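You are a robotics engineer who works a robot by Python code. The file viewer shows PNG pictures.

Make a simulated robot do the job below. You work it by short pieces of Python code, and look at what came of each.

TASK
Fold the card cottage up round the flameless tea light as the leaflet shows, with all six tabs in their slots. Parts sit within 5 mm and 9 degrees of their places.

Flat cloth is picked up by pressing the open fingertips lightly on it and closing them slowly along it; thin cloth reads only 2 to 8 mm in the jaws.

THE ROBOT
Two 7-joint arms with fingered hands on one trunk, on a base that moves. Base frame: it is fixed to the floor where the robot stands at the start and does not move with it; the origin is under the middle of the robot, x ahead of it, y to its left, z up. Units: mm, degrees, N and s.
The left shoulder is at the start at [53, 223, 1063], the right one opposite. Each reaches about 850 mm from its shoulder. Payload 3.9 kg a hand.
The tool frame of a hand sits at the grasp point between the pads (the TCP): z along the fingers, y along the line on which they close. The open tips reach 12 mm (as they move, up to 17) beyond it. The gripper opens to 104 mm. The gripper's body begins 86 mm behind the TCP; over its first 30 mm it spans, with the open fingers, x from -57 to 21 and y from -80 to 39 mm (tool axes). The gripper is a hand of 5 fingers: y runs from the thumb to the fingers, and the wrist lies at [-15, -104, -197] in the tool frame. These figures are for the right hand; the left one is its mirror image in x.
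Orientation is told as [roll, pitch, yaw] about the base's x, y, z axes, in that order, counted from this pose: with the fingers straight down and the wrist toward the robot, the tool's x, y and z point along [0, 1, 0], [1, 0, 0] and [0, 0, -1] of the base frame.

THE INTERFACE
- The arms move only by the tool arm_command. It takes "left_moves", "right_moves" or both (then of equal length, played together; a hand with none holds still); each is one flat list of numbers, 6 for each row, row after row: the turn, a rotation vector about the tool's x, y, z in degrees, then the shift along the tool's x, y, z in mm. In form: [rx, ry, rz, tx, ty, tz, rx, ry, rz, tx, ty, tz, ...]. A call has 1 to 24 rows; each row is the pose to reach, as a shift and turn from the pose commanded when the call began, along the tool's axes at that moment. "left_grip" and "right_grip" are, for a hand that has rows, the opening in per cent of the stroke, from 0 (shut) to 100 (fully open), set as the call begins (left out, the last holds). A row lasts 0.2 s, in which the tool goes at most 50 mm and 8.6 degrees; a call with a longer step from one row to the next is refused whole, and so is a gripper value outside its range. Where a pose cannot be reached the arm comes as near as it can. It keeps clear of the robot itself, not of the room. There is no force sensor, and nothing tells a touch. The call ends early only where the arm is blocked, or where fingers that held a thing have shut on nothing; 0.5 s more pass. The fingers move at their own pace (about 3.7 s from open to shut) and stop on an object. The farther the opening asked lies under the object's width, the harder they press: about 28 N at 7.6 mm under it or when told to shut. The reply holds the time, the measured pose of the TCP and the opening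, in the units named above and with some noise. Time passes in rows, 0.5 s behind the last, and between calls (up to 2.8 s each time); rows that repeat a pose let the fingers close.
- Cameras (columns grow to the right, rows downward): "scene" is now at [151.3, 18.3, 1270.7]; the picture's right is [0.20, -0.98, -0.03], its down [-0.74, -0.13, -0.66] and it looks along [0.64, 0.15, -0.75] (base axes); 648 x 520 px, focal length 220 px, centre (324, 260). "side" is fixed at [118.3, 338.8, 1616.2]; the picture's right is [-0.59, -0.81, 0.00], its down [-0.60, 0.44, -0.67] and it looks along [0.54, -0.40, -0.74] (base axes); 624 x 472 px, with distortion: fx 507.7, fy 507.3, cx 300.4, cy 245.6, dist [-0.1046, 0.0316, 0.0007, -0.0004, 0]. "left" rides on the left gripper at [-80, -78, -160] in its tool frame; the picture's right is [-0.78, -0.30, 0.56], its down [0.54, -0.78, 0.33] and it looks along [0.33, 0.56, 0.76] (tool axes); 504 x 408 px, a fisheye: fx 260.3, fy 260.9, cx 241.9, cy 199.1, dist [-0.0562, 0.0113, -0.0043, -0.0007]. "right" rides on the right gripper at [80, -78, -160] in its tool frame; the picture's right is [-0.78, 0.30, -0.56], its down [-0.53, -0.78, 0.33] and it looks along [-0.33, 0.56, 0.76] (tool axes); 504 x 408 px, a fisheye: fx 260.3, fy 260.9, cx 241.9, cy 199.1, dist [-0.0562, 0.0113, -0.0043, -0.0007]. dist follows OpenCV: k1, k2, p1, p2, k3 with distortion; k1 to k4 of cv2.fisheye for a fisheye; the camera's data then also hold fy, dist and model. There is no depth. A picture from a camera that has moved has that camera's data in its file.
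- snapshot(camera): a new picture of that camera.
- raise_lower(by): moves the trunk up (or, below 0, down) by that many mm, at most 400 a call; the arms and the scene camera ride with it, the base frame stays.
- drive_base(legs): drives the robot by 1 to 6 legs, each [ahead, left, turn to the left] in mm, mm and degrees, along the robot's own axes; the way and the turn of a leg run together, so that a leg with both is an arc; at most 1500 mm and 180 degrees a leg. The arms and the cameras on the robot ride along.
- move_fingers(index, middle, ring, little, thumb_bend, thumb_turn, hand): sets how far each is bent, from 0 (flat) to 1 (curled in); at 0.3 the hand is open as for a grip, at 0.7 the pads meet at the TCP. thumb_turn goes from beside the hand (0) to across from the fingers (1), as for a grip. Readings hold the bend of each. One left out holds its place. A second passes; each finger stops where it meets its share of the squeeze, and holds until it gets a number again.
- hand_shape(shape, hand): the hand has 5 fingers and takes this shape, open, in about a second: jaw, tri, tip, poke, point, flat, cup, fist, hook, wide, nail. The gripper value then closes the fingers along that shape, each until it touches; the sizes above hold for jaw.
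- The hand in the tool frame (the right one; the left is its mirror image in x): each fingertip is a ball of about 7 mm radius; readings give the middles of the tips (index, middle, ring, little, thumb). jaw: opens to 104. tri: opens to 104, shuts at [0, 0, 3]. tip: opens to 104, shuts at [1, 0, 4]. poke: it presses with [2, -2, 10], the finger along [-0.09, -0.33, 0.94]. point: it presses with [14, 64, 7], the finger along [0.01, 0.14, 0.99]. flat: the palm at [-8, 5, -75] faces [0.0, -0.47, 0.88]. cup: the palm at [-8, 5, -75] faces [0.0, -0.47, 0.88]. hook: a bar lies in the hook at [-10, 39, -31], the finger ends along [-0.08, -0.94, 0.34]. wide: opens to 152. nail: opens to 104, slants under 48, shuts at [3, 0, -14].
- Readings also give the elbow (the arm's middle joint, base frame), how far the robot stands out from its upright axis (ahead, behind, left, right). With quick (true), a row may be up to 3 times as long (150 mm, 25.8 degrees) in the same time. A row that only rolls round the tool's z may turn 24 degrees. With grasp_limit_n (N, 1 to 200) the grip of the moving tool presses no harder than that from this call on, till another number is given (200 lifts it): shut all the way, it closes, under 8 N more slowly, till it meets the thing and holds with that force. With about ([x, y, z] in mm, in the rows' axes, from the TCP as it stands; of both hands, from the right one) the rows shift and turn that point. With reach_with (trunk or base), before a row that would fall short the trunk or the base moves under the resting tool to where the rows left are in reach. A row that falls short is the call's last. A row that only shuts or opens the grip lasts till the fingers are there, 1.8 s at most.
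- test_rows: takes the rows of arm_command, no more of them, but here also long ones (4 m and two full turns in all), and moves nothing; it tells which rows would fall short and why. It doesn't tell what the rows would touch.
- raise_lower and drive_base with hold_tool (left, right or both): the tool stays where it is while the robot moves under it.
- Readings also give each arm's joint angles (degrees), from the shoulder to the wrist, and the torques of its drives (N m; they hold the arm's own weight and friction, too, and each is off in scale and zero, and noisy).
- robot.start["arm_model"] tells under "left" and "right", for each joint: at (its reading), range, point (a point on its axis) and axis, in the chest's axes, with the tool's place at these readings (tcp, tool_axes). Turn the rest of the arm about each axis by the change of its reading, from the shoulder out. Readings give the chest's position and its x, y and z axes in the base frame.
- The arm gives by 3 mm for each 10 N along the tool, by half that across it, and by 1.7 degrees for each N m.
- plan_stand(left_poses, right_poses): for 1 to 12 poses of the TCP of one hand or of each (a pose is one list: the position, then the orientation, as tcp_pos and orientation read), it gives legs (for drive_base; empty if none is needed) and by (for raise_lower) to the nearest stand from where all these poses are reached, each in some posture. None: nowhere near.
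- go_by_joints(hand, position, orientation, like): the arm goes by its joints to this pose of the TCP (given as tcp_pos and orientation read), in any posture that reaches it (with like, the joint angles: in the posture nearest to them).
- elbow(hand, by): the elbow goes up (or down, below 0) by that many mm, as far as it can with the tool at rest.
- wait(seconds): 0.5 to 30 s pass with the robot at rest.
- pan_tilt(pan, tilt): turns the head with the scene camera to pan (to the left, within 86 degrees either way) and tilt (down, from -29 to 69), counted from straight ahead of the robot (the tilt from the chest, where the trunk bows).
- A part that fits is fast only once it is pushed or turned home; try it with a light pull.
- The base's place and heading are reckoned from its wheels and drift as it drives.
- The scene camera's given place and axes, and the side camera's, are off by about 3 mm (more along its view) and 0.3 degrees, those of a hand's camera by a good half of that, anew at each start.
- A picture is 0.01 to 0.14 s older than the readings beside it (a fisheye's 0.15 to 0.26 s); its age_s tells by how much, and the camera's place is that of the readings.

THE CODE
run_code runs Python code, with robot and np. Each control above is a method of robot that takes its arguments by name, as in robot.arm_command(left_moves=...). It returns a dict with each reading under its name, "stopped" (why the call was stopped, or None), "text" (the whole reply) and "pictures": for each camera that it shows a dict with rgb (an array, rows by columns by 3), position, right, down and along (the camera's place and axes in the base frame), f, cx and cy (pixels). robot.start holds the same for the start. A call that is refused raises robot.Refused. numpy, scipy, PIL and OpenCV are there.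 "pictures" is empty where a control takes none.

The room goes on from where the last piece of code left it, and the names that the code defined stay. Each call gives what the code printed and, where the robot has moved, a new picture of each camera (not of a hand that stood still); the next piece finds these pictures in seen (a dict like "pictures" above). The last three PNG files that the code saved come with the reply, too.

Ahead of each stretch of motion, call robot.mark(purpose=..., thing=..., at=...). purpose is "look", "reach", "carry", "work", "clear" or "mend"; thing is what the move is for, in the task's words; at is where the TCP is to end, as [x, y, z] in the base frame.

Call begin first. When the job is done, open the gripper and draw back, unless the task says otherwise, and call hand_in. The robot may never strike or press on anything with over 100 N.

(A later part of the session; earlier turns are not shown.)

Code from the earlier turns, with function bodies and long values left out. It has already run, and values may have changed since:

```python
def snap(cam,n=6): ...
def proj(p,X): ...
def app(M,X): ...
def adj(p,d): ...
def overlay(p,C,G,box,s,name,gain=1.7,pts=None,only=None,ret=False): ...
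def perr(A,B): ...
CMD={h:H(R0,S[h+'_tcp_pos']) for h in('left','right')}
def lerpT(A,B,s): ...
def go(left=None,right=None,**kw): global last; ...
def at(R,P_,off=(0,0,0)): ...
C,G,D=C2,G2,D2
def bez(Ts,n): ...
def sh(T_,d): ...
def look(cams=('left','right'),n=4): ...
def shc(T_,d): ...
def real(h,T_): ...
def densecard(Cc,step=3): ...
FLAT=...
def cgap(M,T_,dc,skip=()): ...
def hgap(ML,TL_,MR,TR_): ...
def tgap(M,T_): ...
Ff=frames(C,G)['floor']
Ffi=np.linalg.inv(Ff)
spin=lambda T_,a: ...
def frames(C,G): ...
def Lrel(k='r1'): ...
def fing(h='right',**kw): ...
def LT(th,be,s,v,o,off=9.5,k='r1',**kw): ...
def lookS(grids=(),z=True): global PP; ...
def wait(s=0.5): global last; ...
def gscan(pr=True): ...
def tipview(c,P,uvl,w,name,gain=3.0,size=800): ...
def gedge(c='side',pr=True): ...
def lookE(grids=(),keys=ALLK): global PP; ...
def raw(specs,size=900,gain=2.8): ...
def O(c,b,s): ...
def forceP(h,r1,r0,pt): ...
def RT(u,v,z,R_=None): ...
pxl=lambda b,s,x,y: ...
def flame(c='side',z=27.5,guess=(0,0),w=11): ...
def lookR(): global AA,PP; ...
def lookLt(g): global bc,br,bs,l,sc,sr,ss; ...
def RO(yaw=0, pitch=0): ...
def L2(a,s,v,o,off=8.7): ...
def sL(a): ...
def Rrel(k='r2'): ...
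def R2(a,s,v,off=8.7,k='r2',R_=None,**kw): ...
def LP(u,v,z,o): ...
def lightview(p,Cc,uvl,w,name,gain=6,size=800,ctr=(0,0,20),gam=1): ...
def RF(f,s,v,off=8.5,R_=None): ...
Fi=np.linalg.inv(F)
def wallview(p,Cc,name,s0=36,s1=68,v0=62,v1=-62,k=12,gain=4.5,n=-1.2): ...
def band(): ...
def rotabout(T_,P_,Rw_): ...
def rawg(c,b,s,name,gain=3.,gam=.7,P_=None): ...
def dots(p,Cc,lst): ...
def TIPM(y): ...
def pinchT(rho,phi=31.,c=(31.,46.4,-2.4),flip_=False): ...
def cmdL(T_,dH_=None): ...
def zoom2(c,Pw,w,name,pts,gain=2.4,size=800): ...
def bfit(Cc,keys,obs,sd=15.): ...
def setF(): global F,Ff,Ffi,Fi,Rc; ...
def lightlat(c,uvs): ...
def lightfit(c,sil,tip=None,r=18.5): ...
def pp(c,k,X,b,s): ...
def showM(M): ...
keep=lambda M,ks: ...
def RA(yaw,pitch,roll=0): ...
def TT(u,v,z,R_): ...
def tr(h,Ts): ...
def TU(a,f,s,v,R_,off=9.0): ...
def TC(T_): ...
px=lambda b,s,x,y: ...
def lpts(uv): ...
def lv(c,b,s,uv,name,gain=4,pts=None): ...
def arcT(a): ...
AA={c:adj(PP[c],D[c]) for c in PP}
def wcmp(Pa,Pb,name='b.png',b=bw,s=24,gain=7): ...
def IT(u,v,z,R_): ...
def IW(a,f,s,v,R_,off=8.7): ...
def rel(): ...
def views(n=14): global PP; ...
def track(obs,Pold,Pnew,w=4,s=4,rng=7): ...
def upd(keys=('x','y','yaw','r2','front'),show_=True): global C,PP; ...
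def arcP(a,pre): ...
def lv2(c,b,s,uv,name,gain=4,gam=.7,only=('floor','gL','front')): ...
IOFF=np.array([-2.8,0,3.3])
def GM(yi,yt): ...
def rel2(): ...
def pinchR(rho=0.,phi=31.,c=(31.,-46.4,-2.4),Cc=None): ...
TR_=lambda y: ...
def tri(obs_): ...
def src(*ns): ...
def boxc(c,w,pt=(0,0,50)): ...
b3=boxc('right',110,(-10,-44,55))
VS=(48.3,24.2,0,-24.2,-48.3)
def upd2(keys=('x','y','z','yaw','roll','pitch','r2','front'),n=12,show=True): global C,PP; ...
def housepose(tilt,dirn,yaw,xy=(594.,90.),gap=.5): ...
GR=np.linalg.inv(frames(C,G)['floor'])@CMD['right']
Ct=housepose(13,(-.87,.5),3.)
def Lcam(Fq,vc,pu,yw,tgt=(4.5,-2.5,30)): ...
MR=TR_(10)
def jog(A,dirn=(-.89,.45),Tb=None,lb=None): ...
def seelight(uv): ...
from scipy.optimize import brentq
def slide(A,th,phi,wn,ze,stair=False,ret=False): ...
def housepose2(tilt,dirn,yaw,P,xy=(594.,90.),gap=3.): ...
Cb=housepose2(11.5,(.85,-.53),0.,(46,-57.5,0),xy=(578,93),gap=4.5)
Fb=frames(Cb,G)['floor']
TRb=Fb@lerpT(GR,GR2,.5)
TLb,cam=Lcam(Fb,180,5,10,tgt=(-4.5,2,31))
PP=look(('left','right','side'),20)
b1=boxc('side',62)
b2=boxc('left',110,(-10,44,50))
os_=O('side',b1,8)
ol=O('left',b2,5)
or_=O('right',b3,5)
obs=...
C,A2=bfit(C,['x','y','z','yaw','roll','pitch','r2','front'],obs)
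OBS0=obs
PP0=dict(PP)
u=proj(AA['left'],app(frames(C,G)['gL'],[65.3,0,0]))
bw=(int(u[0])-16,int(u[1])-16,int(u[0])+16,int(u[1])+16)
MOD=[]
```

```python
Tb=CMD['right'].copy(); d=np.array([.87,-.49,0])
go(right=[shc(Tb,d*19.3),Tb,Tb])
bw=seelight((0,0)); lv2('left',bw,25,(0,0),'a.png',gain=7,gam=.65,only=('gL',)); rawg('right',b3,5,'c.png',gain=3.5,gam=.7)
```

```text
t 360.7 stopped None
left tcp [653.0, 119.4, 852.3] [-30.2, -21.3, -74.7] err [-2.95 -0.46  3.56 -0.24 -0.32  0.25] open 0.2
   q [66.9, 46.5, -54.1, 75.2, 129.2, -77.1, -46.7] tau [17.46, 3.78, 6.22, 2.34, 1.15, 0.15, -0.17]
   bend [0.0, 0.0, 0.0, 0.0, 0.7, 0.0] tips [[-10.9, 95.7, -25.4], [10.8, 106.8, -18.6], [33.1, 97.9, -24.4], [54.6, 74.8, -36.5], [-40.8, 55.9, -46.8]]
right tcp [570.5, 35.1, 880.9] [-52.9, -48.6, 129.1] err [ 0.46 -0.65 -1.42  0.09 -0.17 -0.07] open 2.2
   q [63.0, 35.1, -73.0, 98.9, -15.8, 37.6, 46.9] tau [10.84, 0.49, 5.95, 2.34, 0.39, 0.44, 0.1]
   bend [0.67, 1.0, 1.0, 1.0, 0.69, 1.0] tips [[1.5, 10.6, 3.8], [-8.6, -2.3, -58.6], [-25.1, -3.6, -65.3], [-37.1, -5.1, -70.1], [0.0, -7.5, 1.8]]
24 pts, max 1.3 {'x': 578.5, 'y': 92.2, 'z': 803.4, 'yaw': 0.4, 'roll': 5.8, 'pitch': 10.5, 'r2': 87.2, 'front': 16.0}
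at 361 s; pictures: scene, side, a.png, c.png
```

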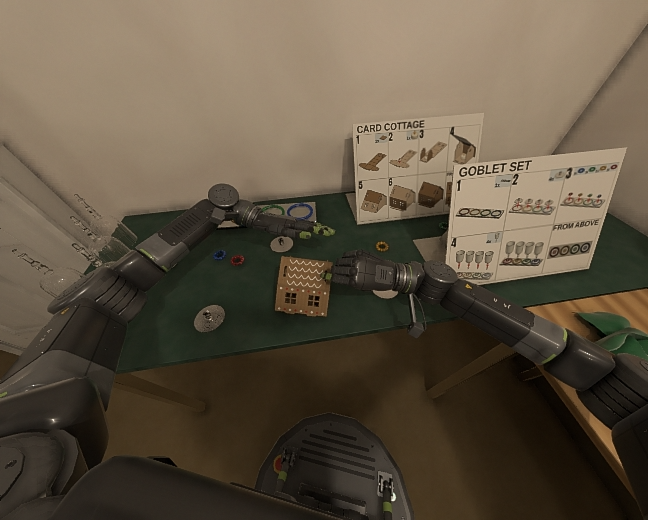

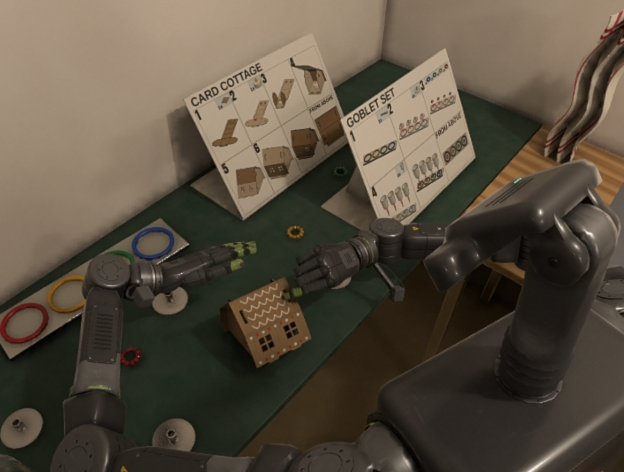

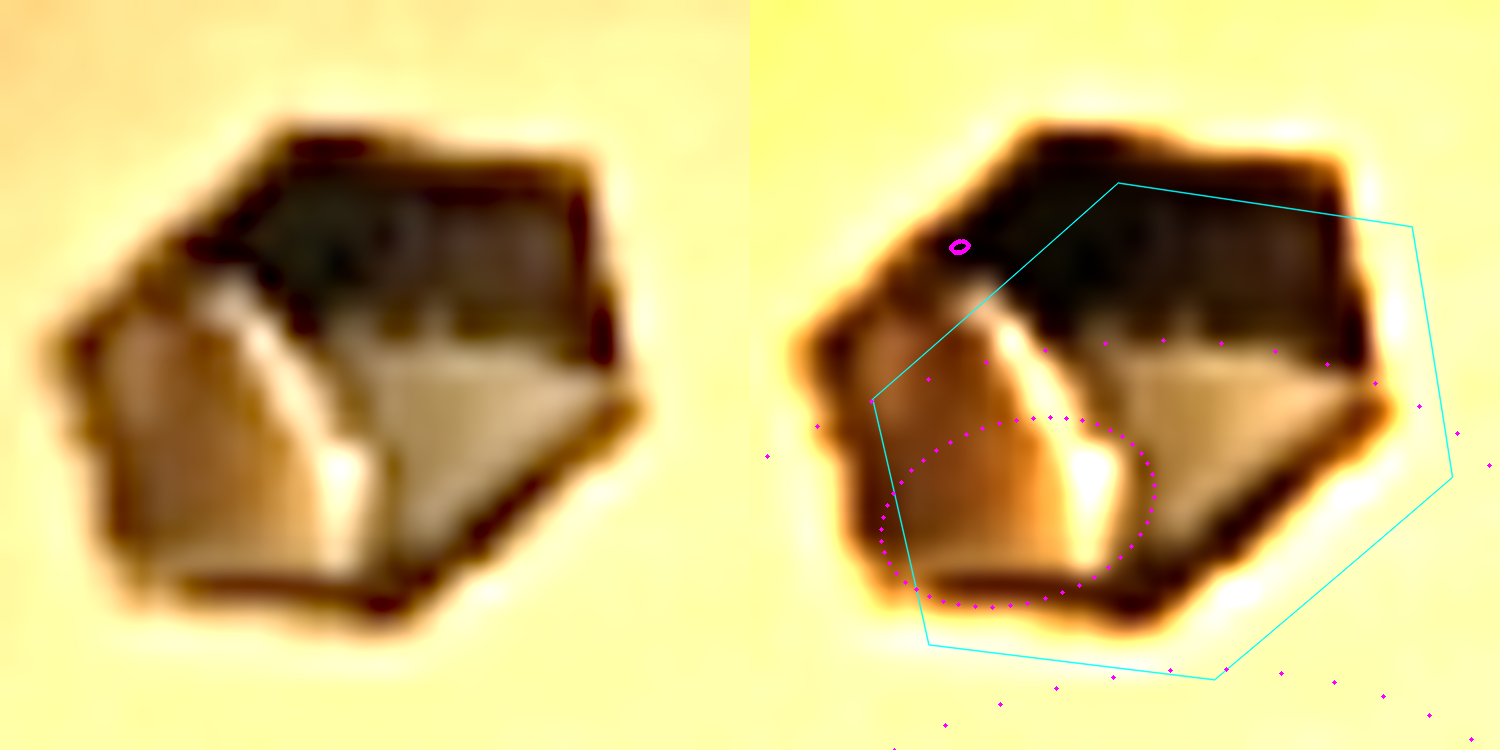

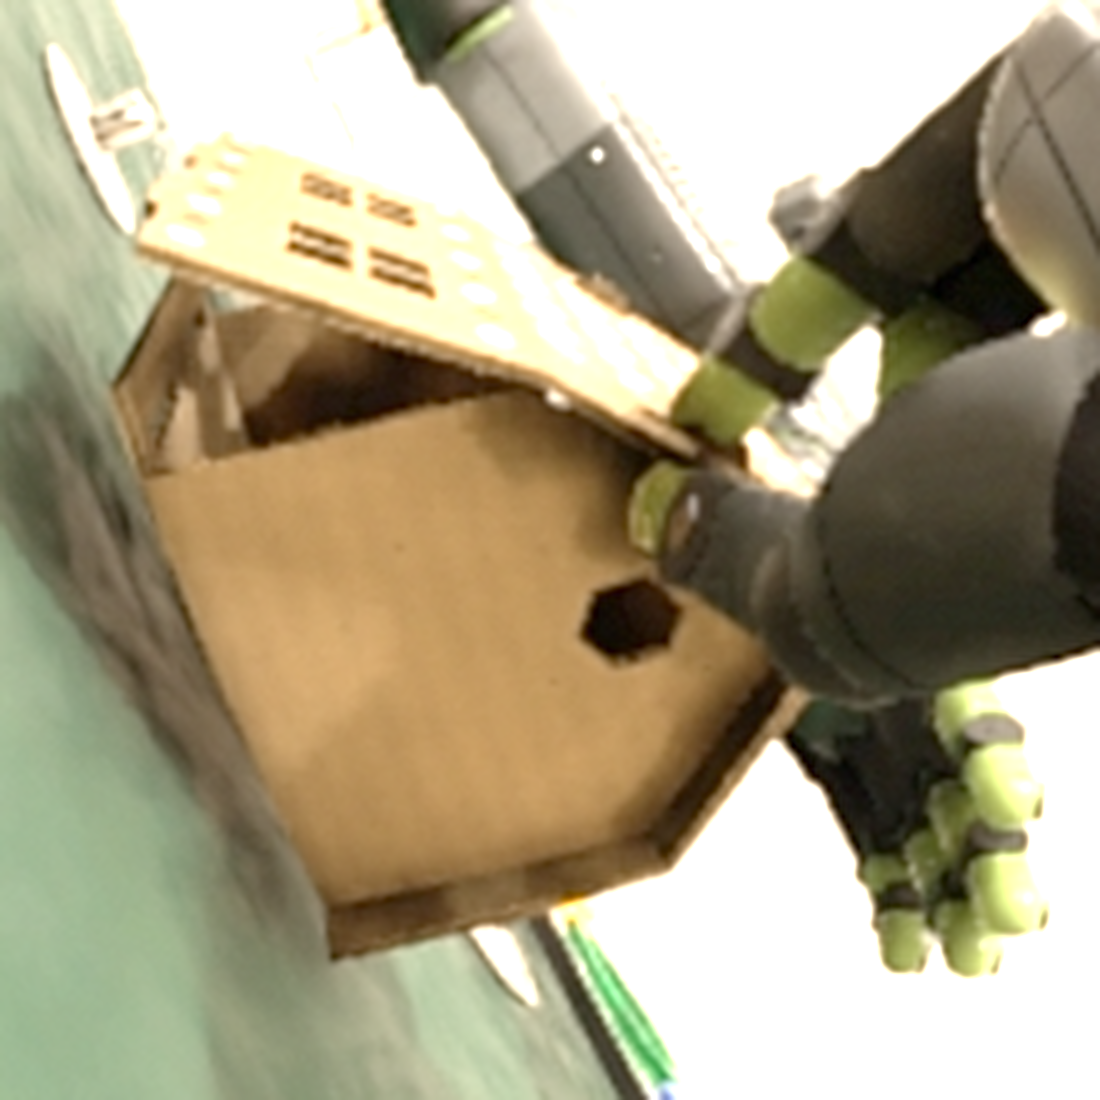

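```python
PP['left']=snap('left',50)
o=track(OBS0,PP0,PP); print(len(o),[(x[0][0],x[1],(x[3]-y[3]).round(1).tolist()) for x in o for y in OBS0 if x[0]==y[0]=='left' and x[1]==y[1] and (x[2]==y[2]).all()])
C,A2=bfit(C,['x','y','z','yaw','roll','pitch','r2','front'],o); setF(); AA.update(A2)
lv2('left',bw,25,(-.6,2),'a.png',gain=6,gam=.65,only=('gL','floor'))
overlay(AA['left'],C,G,b2,5,'b.png',2.8)
```

```text
24 [('l', 'r1', [-6.2, -2.2]), ('l', 'front', [-2.0, -4.2]), ('l', 'floor', [-2.2, -4.0]), ('l', 'back', [-2.2, -2.2]), ('l', 'r2', [-4.2, -4.0])]
{'x': 578.5, 'y': 92.2, 'z': 803.4, 'yaw': 0.4, 'roll': 5.8, 'pitch': 10.5, 'r2': 87.2, 'front': 16.0} [ 0.4  0.1  0.2  0.1 -0.1  0.2 -0.1 -0.3 -0.  -0.2  0.1 -0.   0.  -0.3 -0.  -0.2 -0.1 -0.3  0.1 -0.3 -0.   0.4  0.2  0.4 -0.7 -0.2 -0.8 -0.  -0.6  0.1 -0.1
  0.4  0.4  0.6  1.  -0.8 -0.1 -0.3  0.2 -1.2 -0.1  1.1  0.1  0.3 -1.1  0.1  0.9 -0.5]
at 361 s; pictures: a.png, b.png
```

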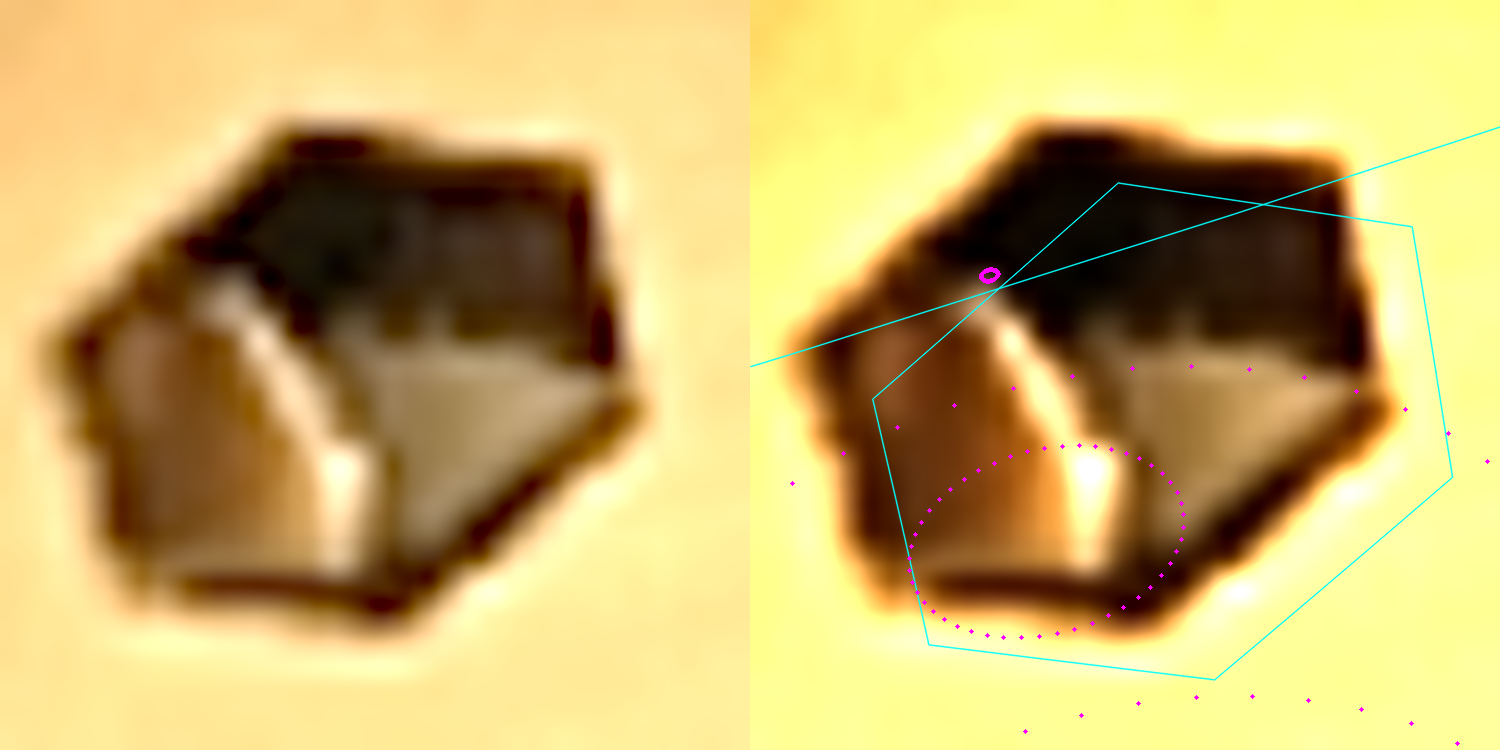

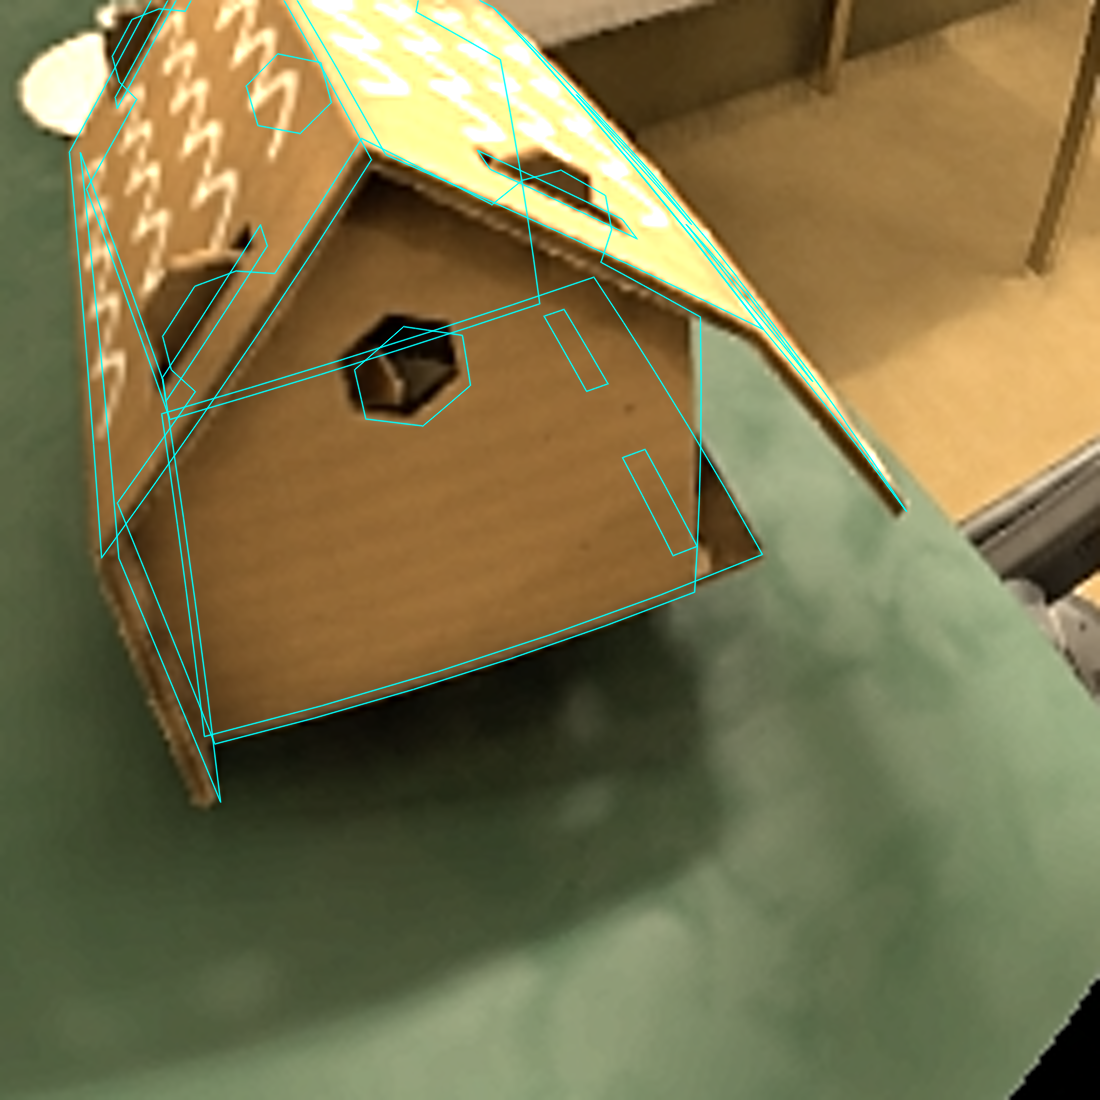

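```python
last=robot.wait(seconds=.5); print(last['time'])
PP=look(('left','right','side'),14); PP['left']=snap('left',50)
o=track(OBS0,PP0,PP); print(len(o),[(x[0][0],x[1],(x[3]-y[3]).round(1).tolist()) for x in o for y in OBS0 if x[0]==y[0]=='left' and x[1]==y[1] and (x[2]==y[2]).all()])
C,A2=bfit(C,['x','y','z','yaw','roll','pitch','r2','front'],o); setF(); AA.update(A2)
u=proj(AA['left'],app(frames(C,G)['gL'],[65.3,0,0])); bw=(int(u[0])-16,int(u[1])-16,int(u[0])+16,int(u[1])+16)
lv2('left',bw,24,(0,0),'a.png',gain=6,gam=.65,only=('gL','floor'))
overlay(AA['left'],C,G,b2,5,'b.png',2.8)
```

```text
361.2
24 [('l', 'r1', [-2.2, -2.2]), ('l', 'front', [1.8, -3.8]), ('l', 'floor', [2.0, -2.8]), ('l', 'r2', [0.8, -3.0])]
{'x': 577.9, 'y': 91.7, 'z': 803.3, 'yaw': -0.2, 'roll': 5.8, 'pitch': 10.9, 'r2': 87.2, 'front': 16.1} [ 0.1 -0.1  0.2  0.   0.   0.2 -0.1  0.1  0.2  0.  -0.1 -0.1 -0.1 -0.3 -0.1 -0.1 -0.1 -0.1 -0.  -0.   0.1  0.1  0.5  0.5 -0.5 -0.2 -0.6 -0.2  0.3  0.5  0.1
  0.5  0.4 -0.3 -0.7 -0.8 -0.9 -0.8  0.3 -1.3  0.1  1.2  0.6  0.7 -0.9 -0.2  0.8  0.1]
at 361 s; pictures: scene, side, a.png, b.png
```

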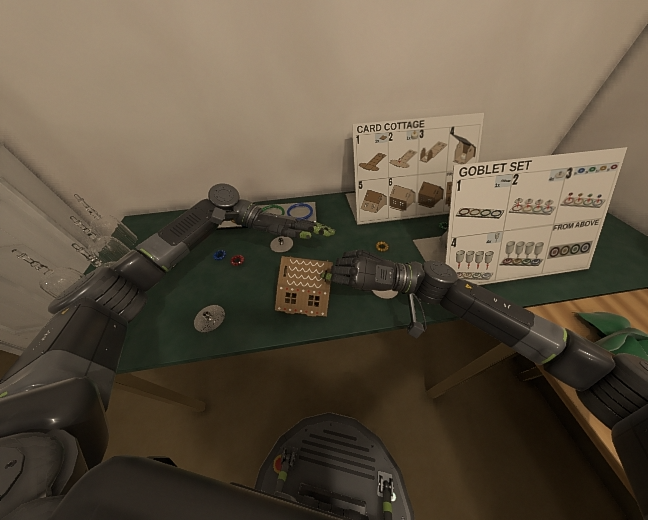

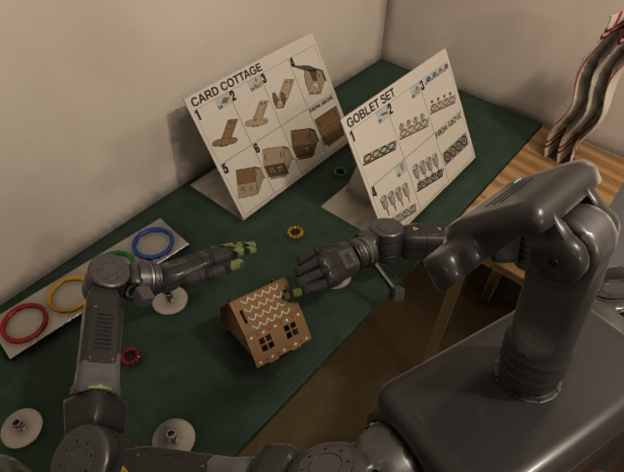

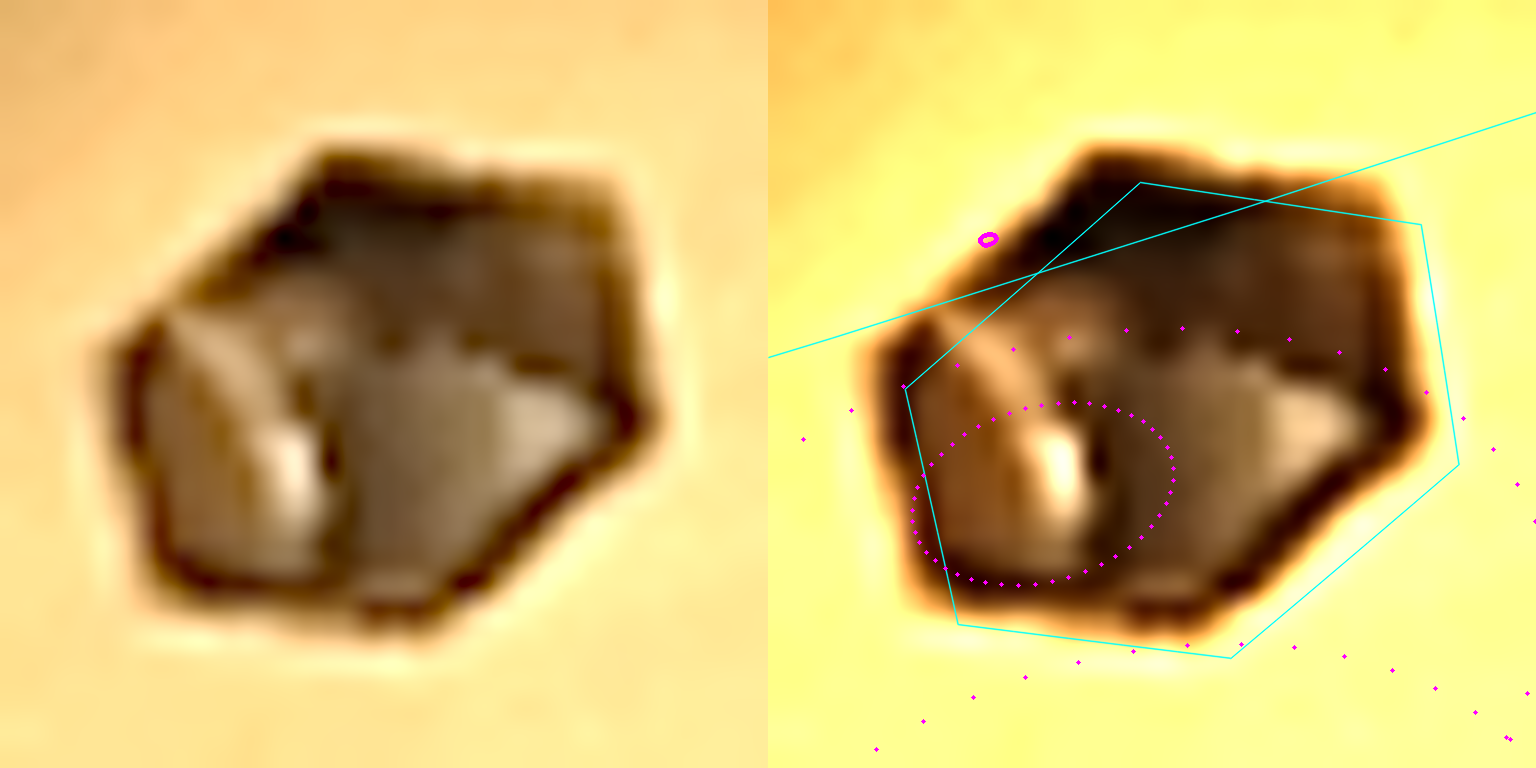

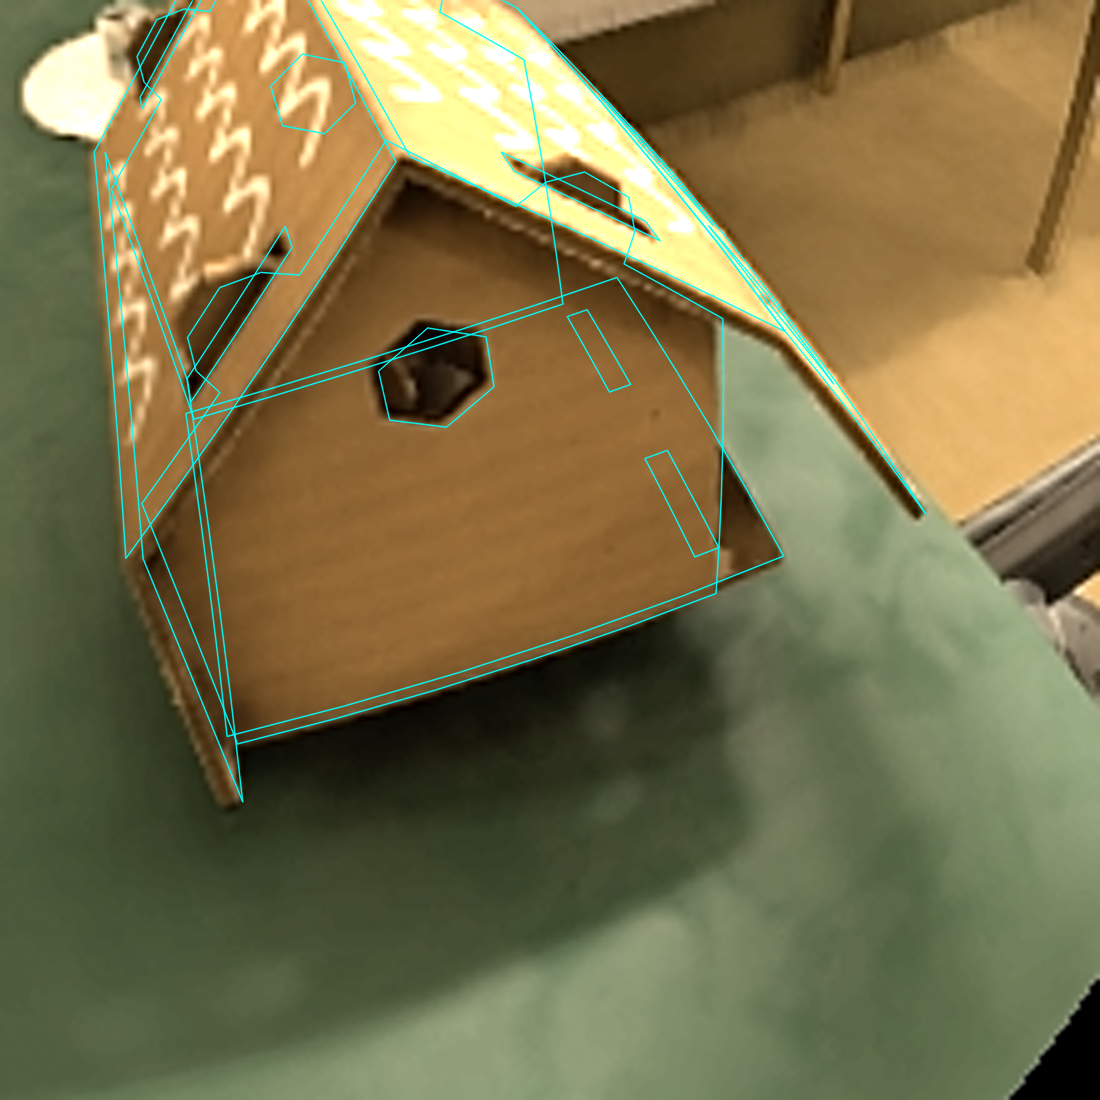

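```python
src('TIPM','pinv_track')
Cl=dict(C); GR3=np.linalg.inv(frames(C,G)['floor'])@CMD['right']; print(perr(GR3,GR))
Cd=dict(C,x=596.,y=91.,z=785.57,yaw=3.,pitch=0.,roll=0.); Fd=frames(Cd,G)['floor']; TRd=Fd@GR3
Csave=dict(C); C=dict(Cd); setF()
TLd=LT(90,44.8,30,8,(-28,-16,-86),off=20)
print(TRd[:3,3].round(1),tr('right',[TRd])[:30],TLd[:3,3].round(1),tr('left',[TLd])[:30], app(Fi@real('left',TLd),[-80,-78,-160]).round())
for s in (0,.25,.5,.75,1):
    dc=densecard({k:Cl[k]*(1-s)+Cd[k]*s for k in Cl}); TL_=real('left',lerpT(CMD['left'],TLd,s)); print(cgap(FLAT,TL_,dc),hgap(FLAT,TL_,MR,lerpT(CMD['right'],TRd,s)),(dc[0][:,2].min()-785.57).round(1))
for yg in (45,59):
  M_=TR_(yg); ti=np.array([3.,yg,4.])
  for o in ((13,22,2),(13,16,2),(10,22,0),(10,28,0),(16,20,0)):
    out=[]
    for f,s,a in ((16,48,87.2),(51,45,87.2),(45,46,90.5)):
        Cq=dict(C,front=f,r2=a); T_=at(RA(*o),app(frames(Cq,G)['front'],[s,5,-8]),ti)
        out.append((cgap(M_,T_,densecard(Cq),skip=('idx2','idx1'))[:2],tgap(M_,T_)[:2]))
    print(yg,o,out,tr('right',[shc(T_,-IOFF)])[:25])
C=Csave; setF()
```

```text
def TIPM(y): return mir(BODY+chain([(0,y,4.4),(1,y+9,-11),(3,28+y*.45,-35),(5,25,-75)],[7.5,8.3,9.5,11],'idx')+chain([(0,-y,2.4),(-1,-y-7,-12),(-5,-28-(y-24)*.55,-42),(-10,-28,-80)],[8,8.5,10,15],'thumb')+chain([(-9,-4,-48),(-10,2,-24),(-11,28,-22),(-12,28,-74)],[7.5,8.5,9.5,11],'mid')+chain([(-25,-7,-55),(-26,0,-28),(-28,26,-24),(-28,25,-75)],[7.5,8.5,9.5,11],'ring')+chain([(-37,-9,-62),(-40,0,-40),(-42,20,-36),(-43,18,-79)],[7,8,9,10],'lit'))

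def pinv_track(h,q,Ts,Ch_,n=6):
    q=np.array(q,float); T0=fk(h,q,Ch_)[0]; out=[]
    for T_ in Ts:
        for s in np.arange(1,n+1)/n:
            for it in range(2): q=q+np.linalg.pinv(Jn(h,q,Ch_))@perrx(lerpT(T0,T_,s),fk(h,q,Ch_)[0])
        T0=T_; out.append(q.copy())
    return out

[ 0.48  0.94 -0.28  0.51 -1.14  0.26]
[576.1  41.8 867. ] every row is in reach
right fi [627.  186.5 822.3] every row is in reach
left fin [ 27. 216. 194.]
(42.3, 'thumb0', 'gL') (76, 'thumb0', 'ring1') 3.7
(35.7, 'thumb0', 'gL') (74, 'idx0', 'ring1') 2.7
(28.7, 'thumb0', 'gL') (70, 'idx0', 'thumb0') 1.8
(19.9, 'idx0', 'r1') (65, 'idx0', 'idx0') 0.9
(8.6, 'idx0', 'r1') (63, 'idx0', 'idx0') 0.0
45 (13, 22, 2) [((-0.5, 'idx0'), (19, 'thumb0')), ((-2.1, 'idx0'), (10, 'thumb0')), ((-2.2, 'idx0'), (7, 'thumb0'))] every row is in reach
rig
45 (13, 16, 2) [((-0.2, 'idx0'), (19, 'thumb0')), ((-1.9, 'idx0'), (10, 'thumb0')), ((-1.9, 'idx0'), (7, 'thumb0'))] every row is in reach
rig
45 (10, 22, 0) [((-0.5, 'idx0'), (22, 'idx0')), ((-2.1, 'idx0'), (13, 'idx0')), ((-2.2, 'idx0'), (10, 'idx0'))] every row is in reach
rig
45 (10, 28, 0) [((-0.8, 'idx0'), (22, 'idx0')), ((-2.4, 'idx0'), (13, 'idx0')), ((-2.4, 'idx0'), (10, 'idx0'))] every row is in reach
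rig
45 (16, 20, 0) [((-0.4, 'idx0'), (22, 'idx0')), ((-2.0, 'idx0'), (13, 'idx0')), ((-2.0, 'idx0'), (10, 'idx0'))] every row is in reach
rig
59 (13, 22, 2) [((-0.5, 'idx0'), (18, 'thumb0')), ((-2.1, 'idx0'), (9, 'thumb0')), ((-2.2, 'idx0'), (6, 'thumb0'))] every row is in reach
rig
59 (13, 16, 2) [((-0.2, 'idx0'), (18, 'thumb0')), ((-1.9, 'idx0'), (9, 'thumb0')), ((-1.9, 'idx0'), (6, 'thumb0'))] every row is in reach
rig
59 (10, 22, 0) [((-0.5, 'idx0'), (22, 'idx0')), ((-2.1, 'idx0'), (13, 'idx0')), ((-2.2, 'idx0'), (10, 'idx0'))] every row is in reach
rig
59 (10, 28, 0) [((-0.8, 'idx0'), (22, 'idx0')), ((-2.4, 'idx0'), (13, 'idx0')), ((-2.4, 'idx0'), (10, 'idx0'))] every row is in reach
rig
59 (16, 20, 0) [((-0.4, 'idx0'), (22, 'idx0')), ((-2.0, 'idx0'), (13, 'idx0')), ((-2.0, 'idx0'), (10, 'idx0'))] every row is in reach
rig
at 361 s; pictures: scene, side
```

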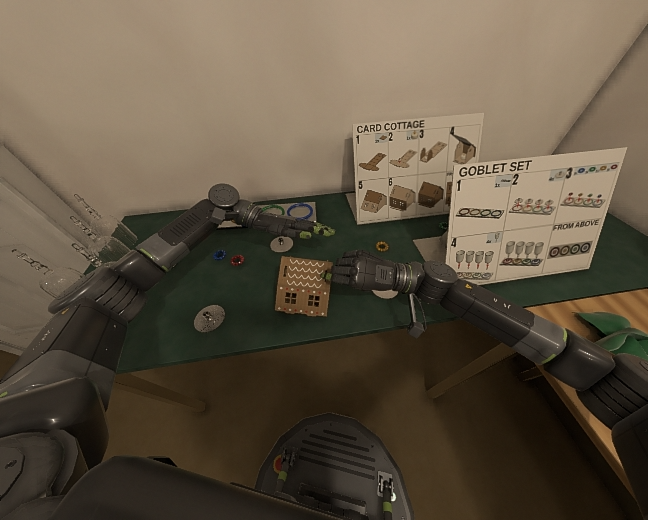

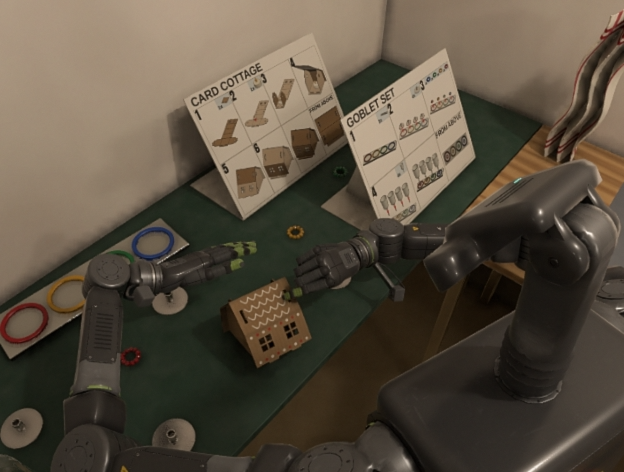

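```python
robot.mark(purpose='carry',thing='card cottage',at=TRd[:3,3].round().tolist())
TRd=sh(TRd,(0,0,-.6))
go(left=bez([CMD['left'],TLd],8),right=bez([CMD['right'],sh(TRd,(0,0,5)),TRd],8))
C=dict(Cd); setF()
PP=look(('left','right','side'),14)
for c in ('left','right','side'): AA[c]=adj(PP[c],D[c])
b1=boxc('side',62); b2=boxc('left',95,(-10,44,50)); print(b1,b2)
overlay(AA['side'],C,G,b1,8,'a.png',1.7); rawg('left',b2,6,'b.png',gain=2.8,gam=.7); rawg('right',b3,5,'c.png',gain=3,gam=.7)
```

```text
t 363.1 stopped None
left tcp [626.5, 184.5, 824.4] [-28.2, -16.3, -82.8] err [-0.47 -1.99  2.13 -0.32  0.15  0.14] open 0.2
   q [66.1, 51.9, -56.1, 74.3, 128.7, -86.7, -54.7] tau [15.34, 5.84, 6.13, 2.09, 1.19, -0.02, -0.16]
   bend [0.0, 0.0, 0.0, 0.0, 0.7, 0.0] tips [[-10.9, 95.7, -25.4], [10.8, 106.8, -18.6], [33.1, 97.9, -24.4], [54.6, 74.8, -36.5], [-40.8, 55.9, -46.8]]
right tcp [578.0, 42.1, 868.1] [-58.7, -37.4, 136.7] err [ 1.9   0.26  1.67  0.31  0.11 -0.15] open 1.8
   q [66.3, 32.8, -75.4, 95.1, -22.1, 41.8, 42.3] tau [12.0, 0.52, 5.9, 2.35, 0.44, 0.22, 0.19]
   bend [0.67, 1.0, 1.0, 1.0, 0.69, 1.0] tips [[1.5, 10.6, 3.8], [-8.6, -2.3, -58.6], [-25.1, -3.6, -65.3], [-37.1, -5.1, -70.1], [-0.3, -8.6, 3.6]]
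(193, 253, 317, 377) (190, 88, 380, 278)
at 363 s; pictures: scene, right, left, side, a.png, b.png, c.png
```

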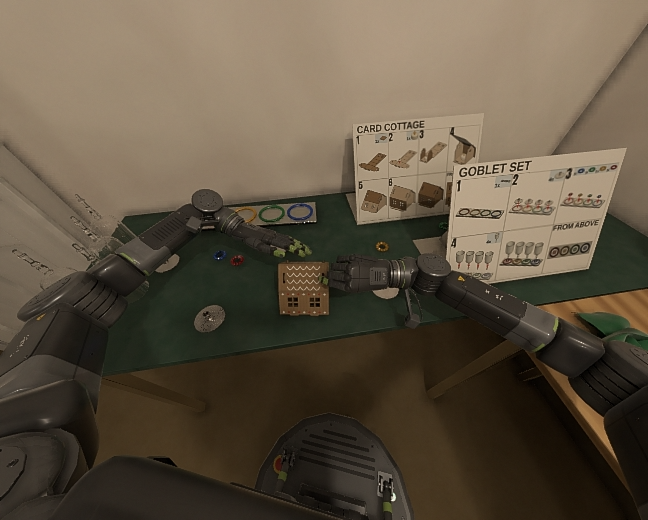

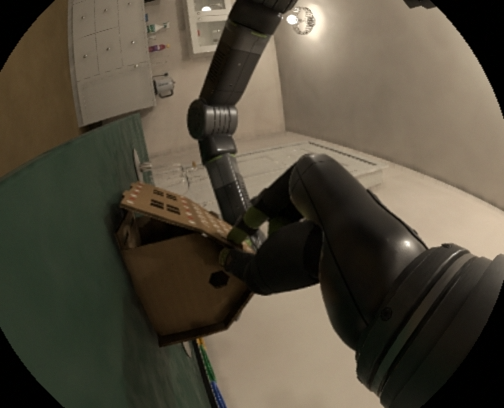

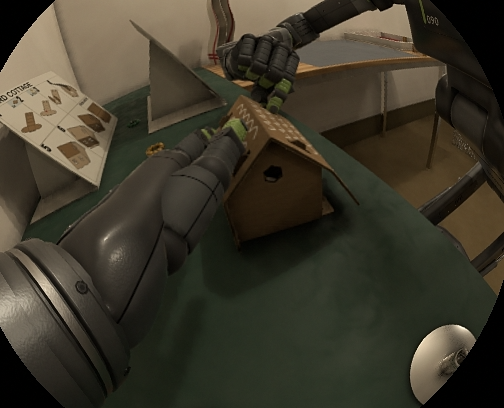

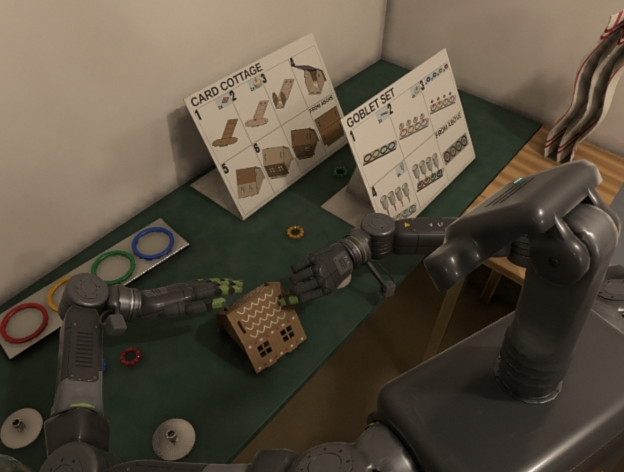

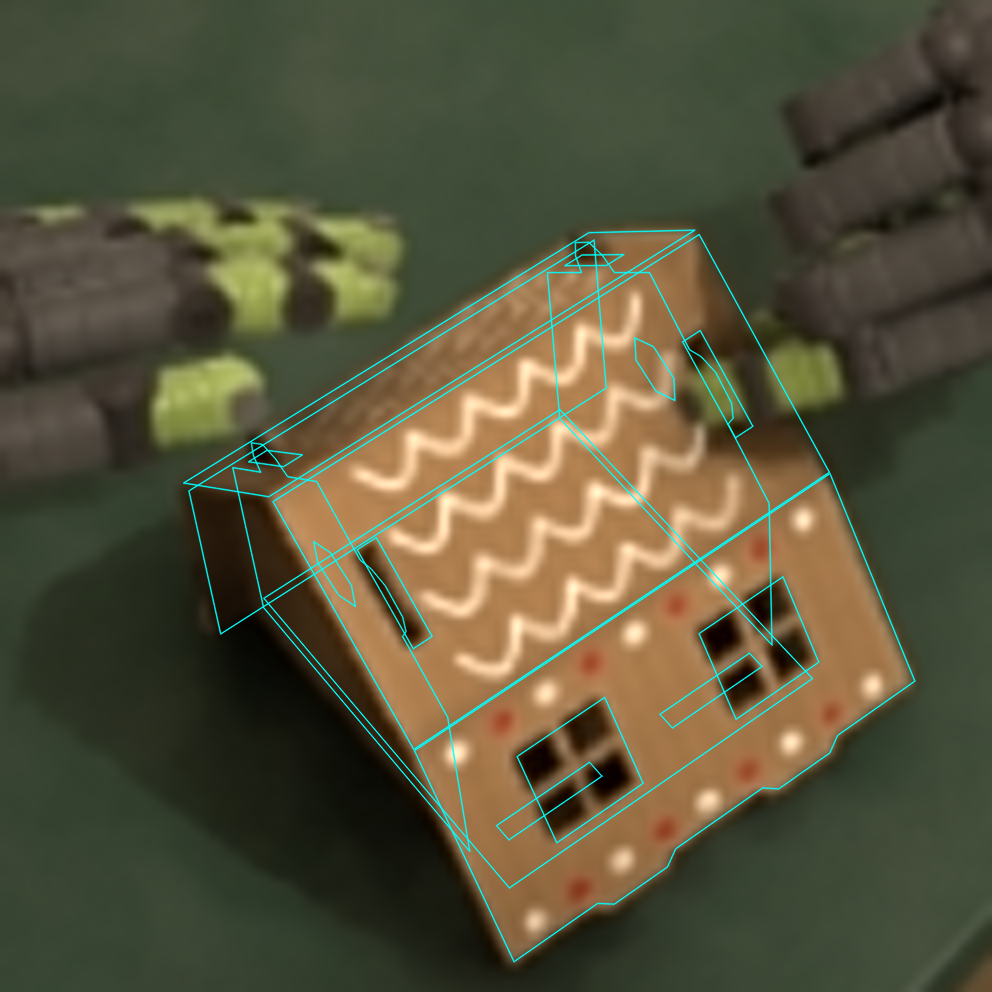

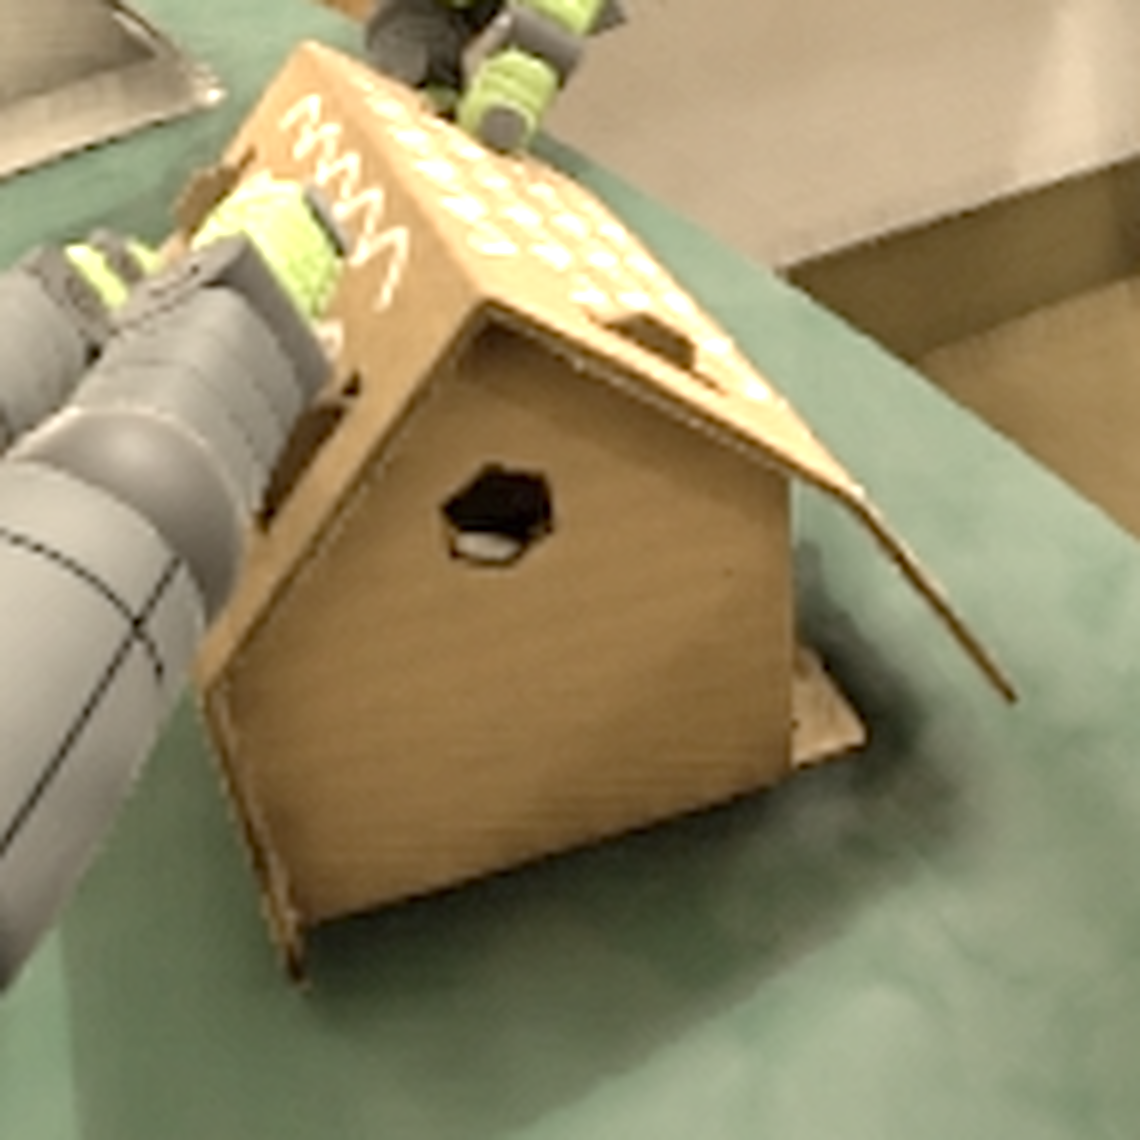

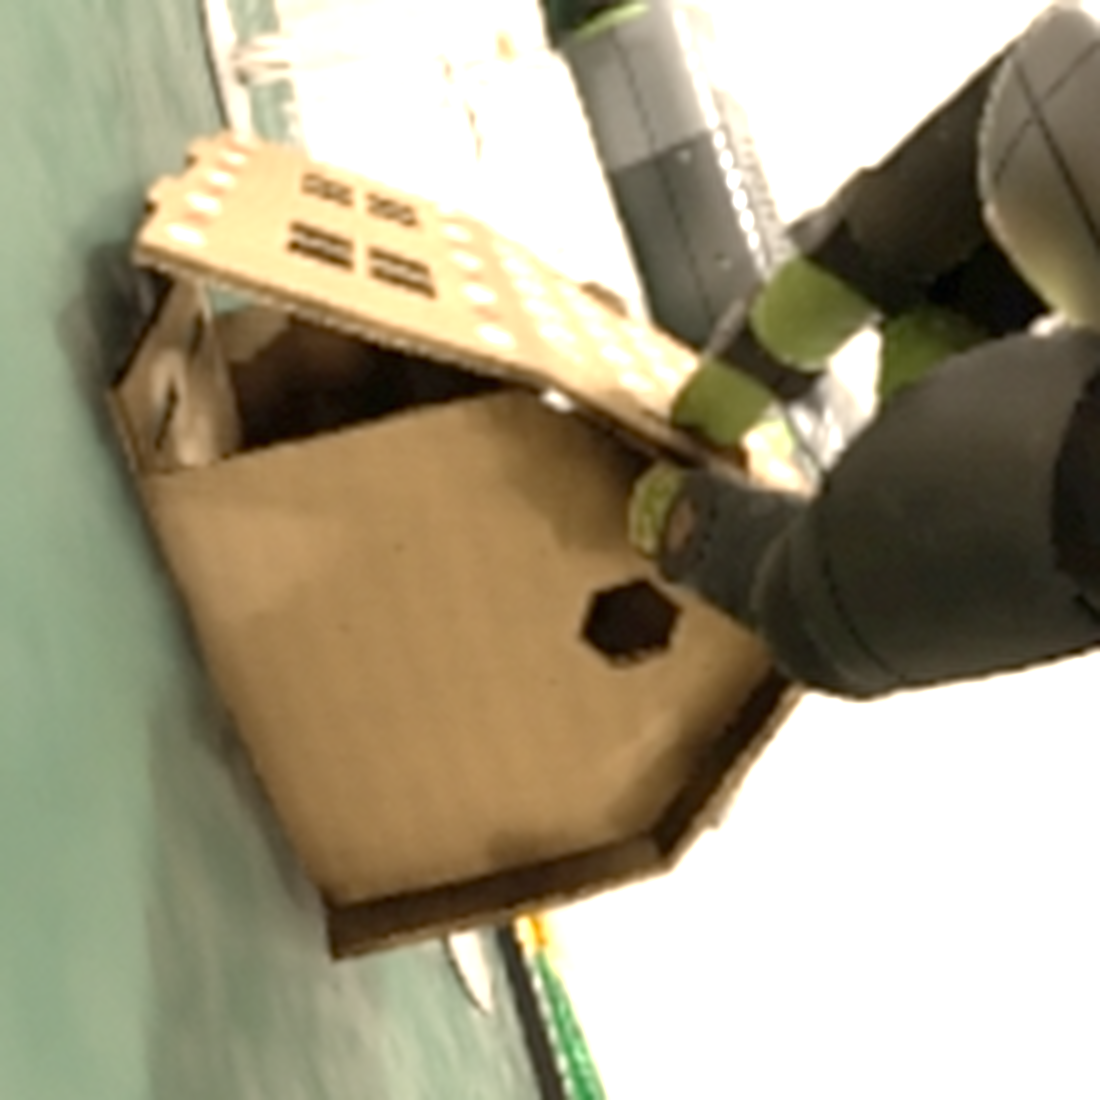

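```python
os_=O('side',b1,8); ol=O('left',b2,6); or_=O('right',b3,5)
obs=[os_('front',[6.7,v,-1.2],*p) for v,p in zip(VS,[(455,752),(546,693),(634,634),(719,576),(802,520)])]
obs+=[os_('front',[52.8,v,-1.2],*p) for v,p in zip(VS,[(535,920),(622,860),(708,801),(791,742),(872,686)])]
obs+=[ol('gL',[65.3,0,-1.2],498,514),ol('r1',[62.3,57.5,-0.],485,304),ol('front',[58.6,57.5,0],1016,700),ol('floor',[-56.5,44.2,1.2],866,738),ol('back',[0,57.5,0],300,990),ol('r2',[62.3,57.5,0],857,503),ol('r1',[0,57.5,0],203,701),ol('r2',[0,-57.5,-1.2],305,42)]
obs+=[or_('gR',[65.3,0,-1.2],630,622),or_('front',[58.6,-57.5,0],138,254),or_('front',[52.8,-48.3,-1.2],187,234),or_('front',[6.7,-48.3,-1.2],497,336),or_('floor',[-56.5,-44.2,0],116,390),or_('back',[0,-57.5,0],330,953)]
C,A2=bfit(C,['x','y','z','yaw','roll','pitch','r2','front'],obs); setF(); AA.update(A2)
OBS0=obs; PP0=dict(PP)
print(app(Ff,np.array([[-56.5,-44,-1.2],[-56.5,44,-1.2],[44,-44,-1.2],[44,44,-1.2]]))[:,2]-784.4, app(Ffi,np.array(AA['left']['position']))); Lrel()
AA['left']['rgb']=snap('left',40)['rgb']
u=proj(AA['left'],app(frames(C,G)['gL'],[65.3,0,0])); bw=(int(u[0])-14,int(u[1])-14,int(u[0])+14,int(u[1])+14)
lv2('left',bw,27,(2,1),'a.png',gain=6,gam=.65,only=('gL','floor'))
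```

```text
{'x': 595.8, 'y': 93.3, 'z': 786.0, 'yaw': 3.5, 'roll': 0.7, 'pitch': 0.2, 'r2': 87.2, 'front': 15.6} [ 0.2  0.1 -0.  -0.  -0.1 -0.  -0.  -0.   0.  -0.  -0.   0.  -0.1 -0.1 -0.2 -0.1 -0.2 -0.1 -0.2 -0.2  0.8  1.6 -0.2 -0.5 -0.2  0.4 -0.1  0.5  0.5 -0.6 -0.9
 -1.   0.2 -0.3 -0.2 -0.2 -0.9 -0.5 -0.1 -1.2  0.4  0.9  0.3  0.5 -0.5 -0.1  0.7  0.1]
[ 0.14  1.18 -0.26  0.77] [ 32.91 212.05 185.28]
L tips in r1 [[27.1, 4.3, -21.8], [6.6, -10.1, -25.1], [-14.4, -1.8, -35.2], [54.7, 50.9, -22.1]]
at 363 s; pictures: a.png
```

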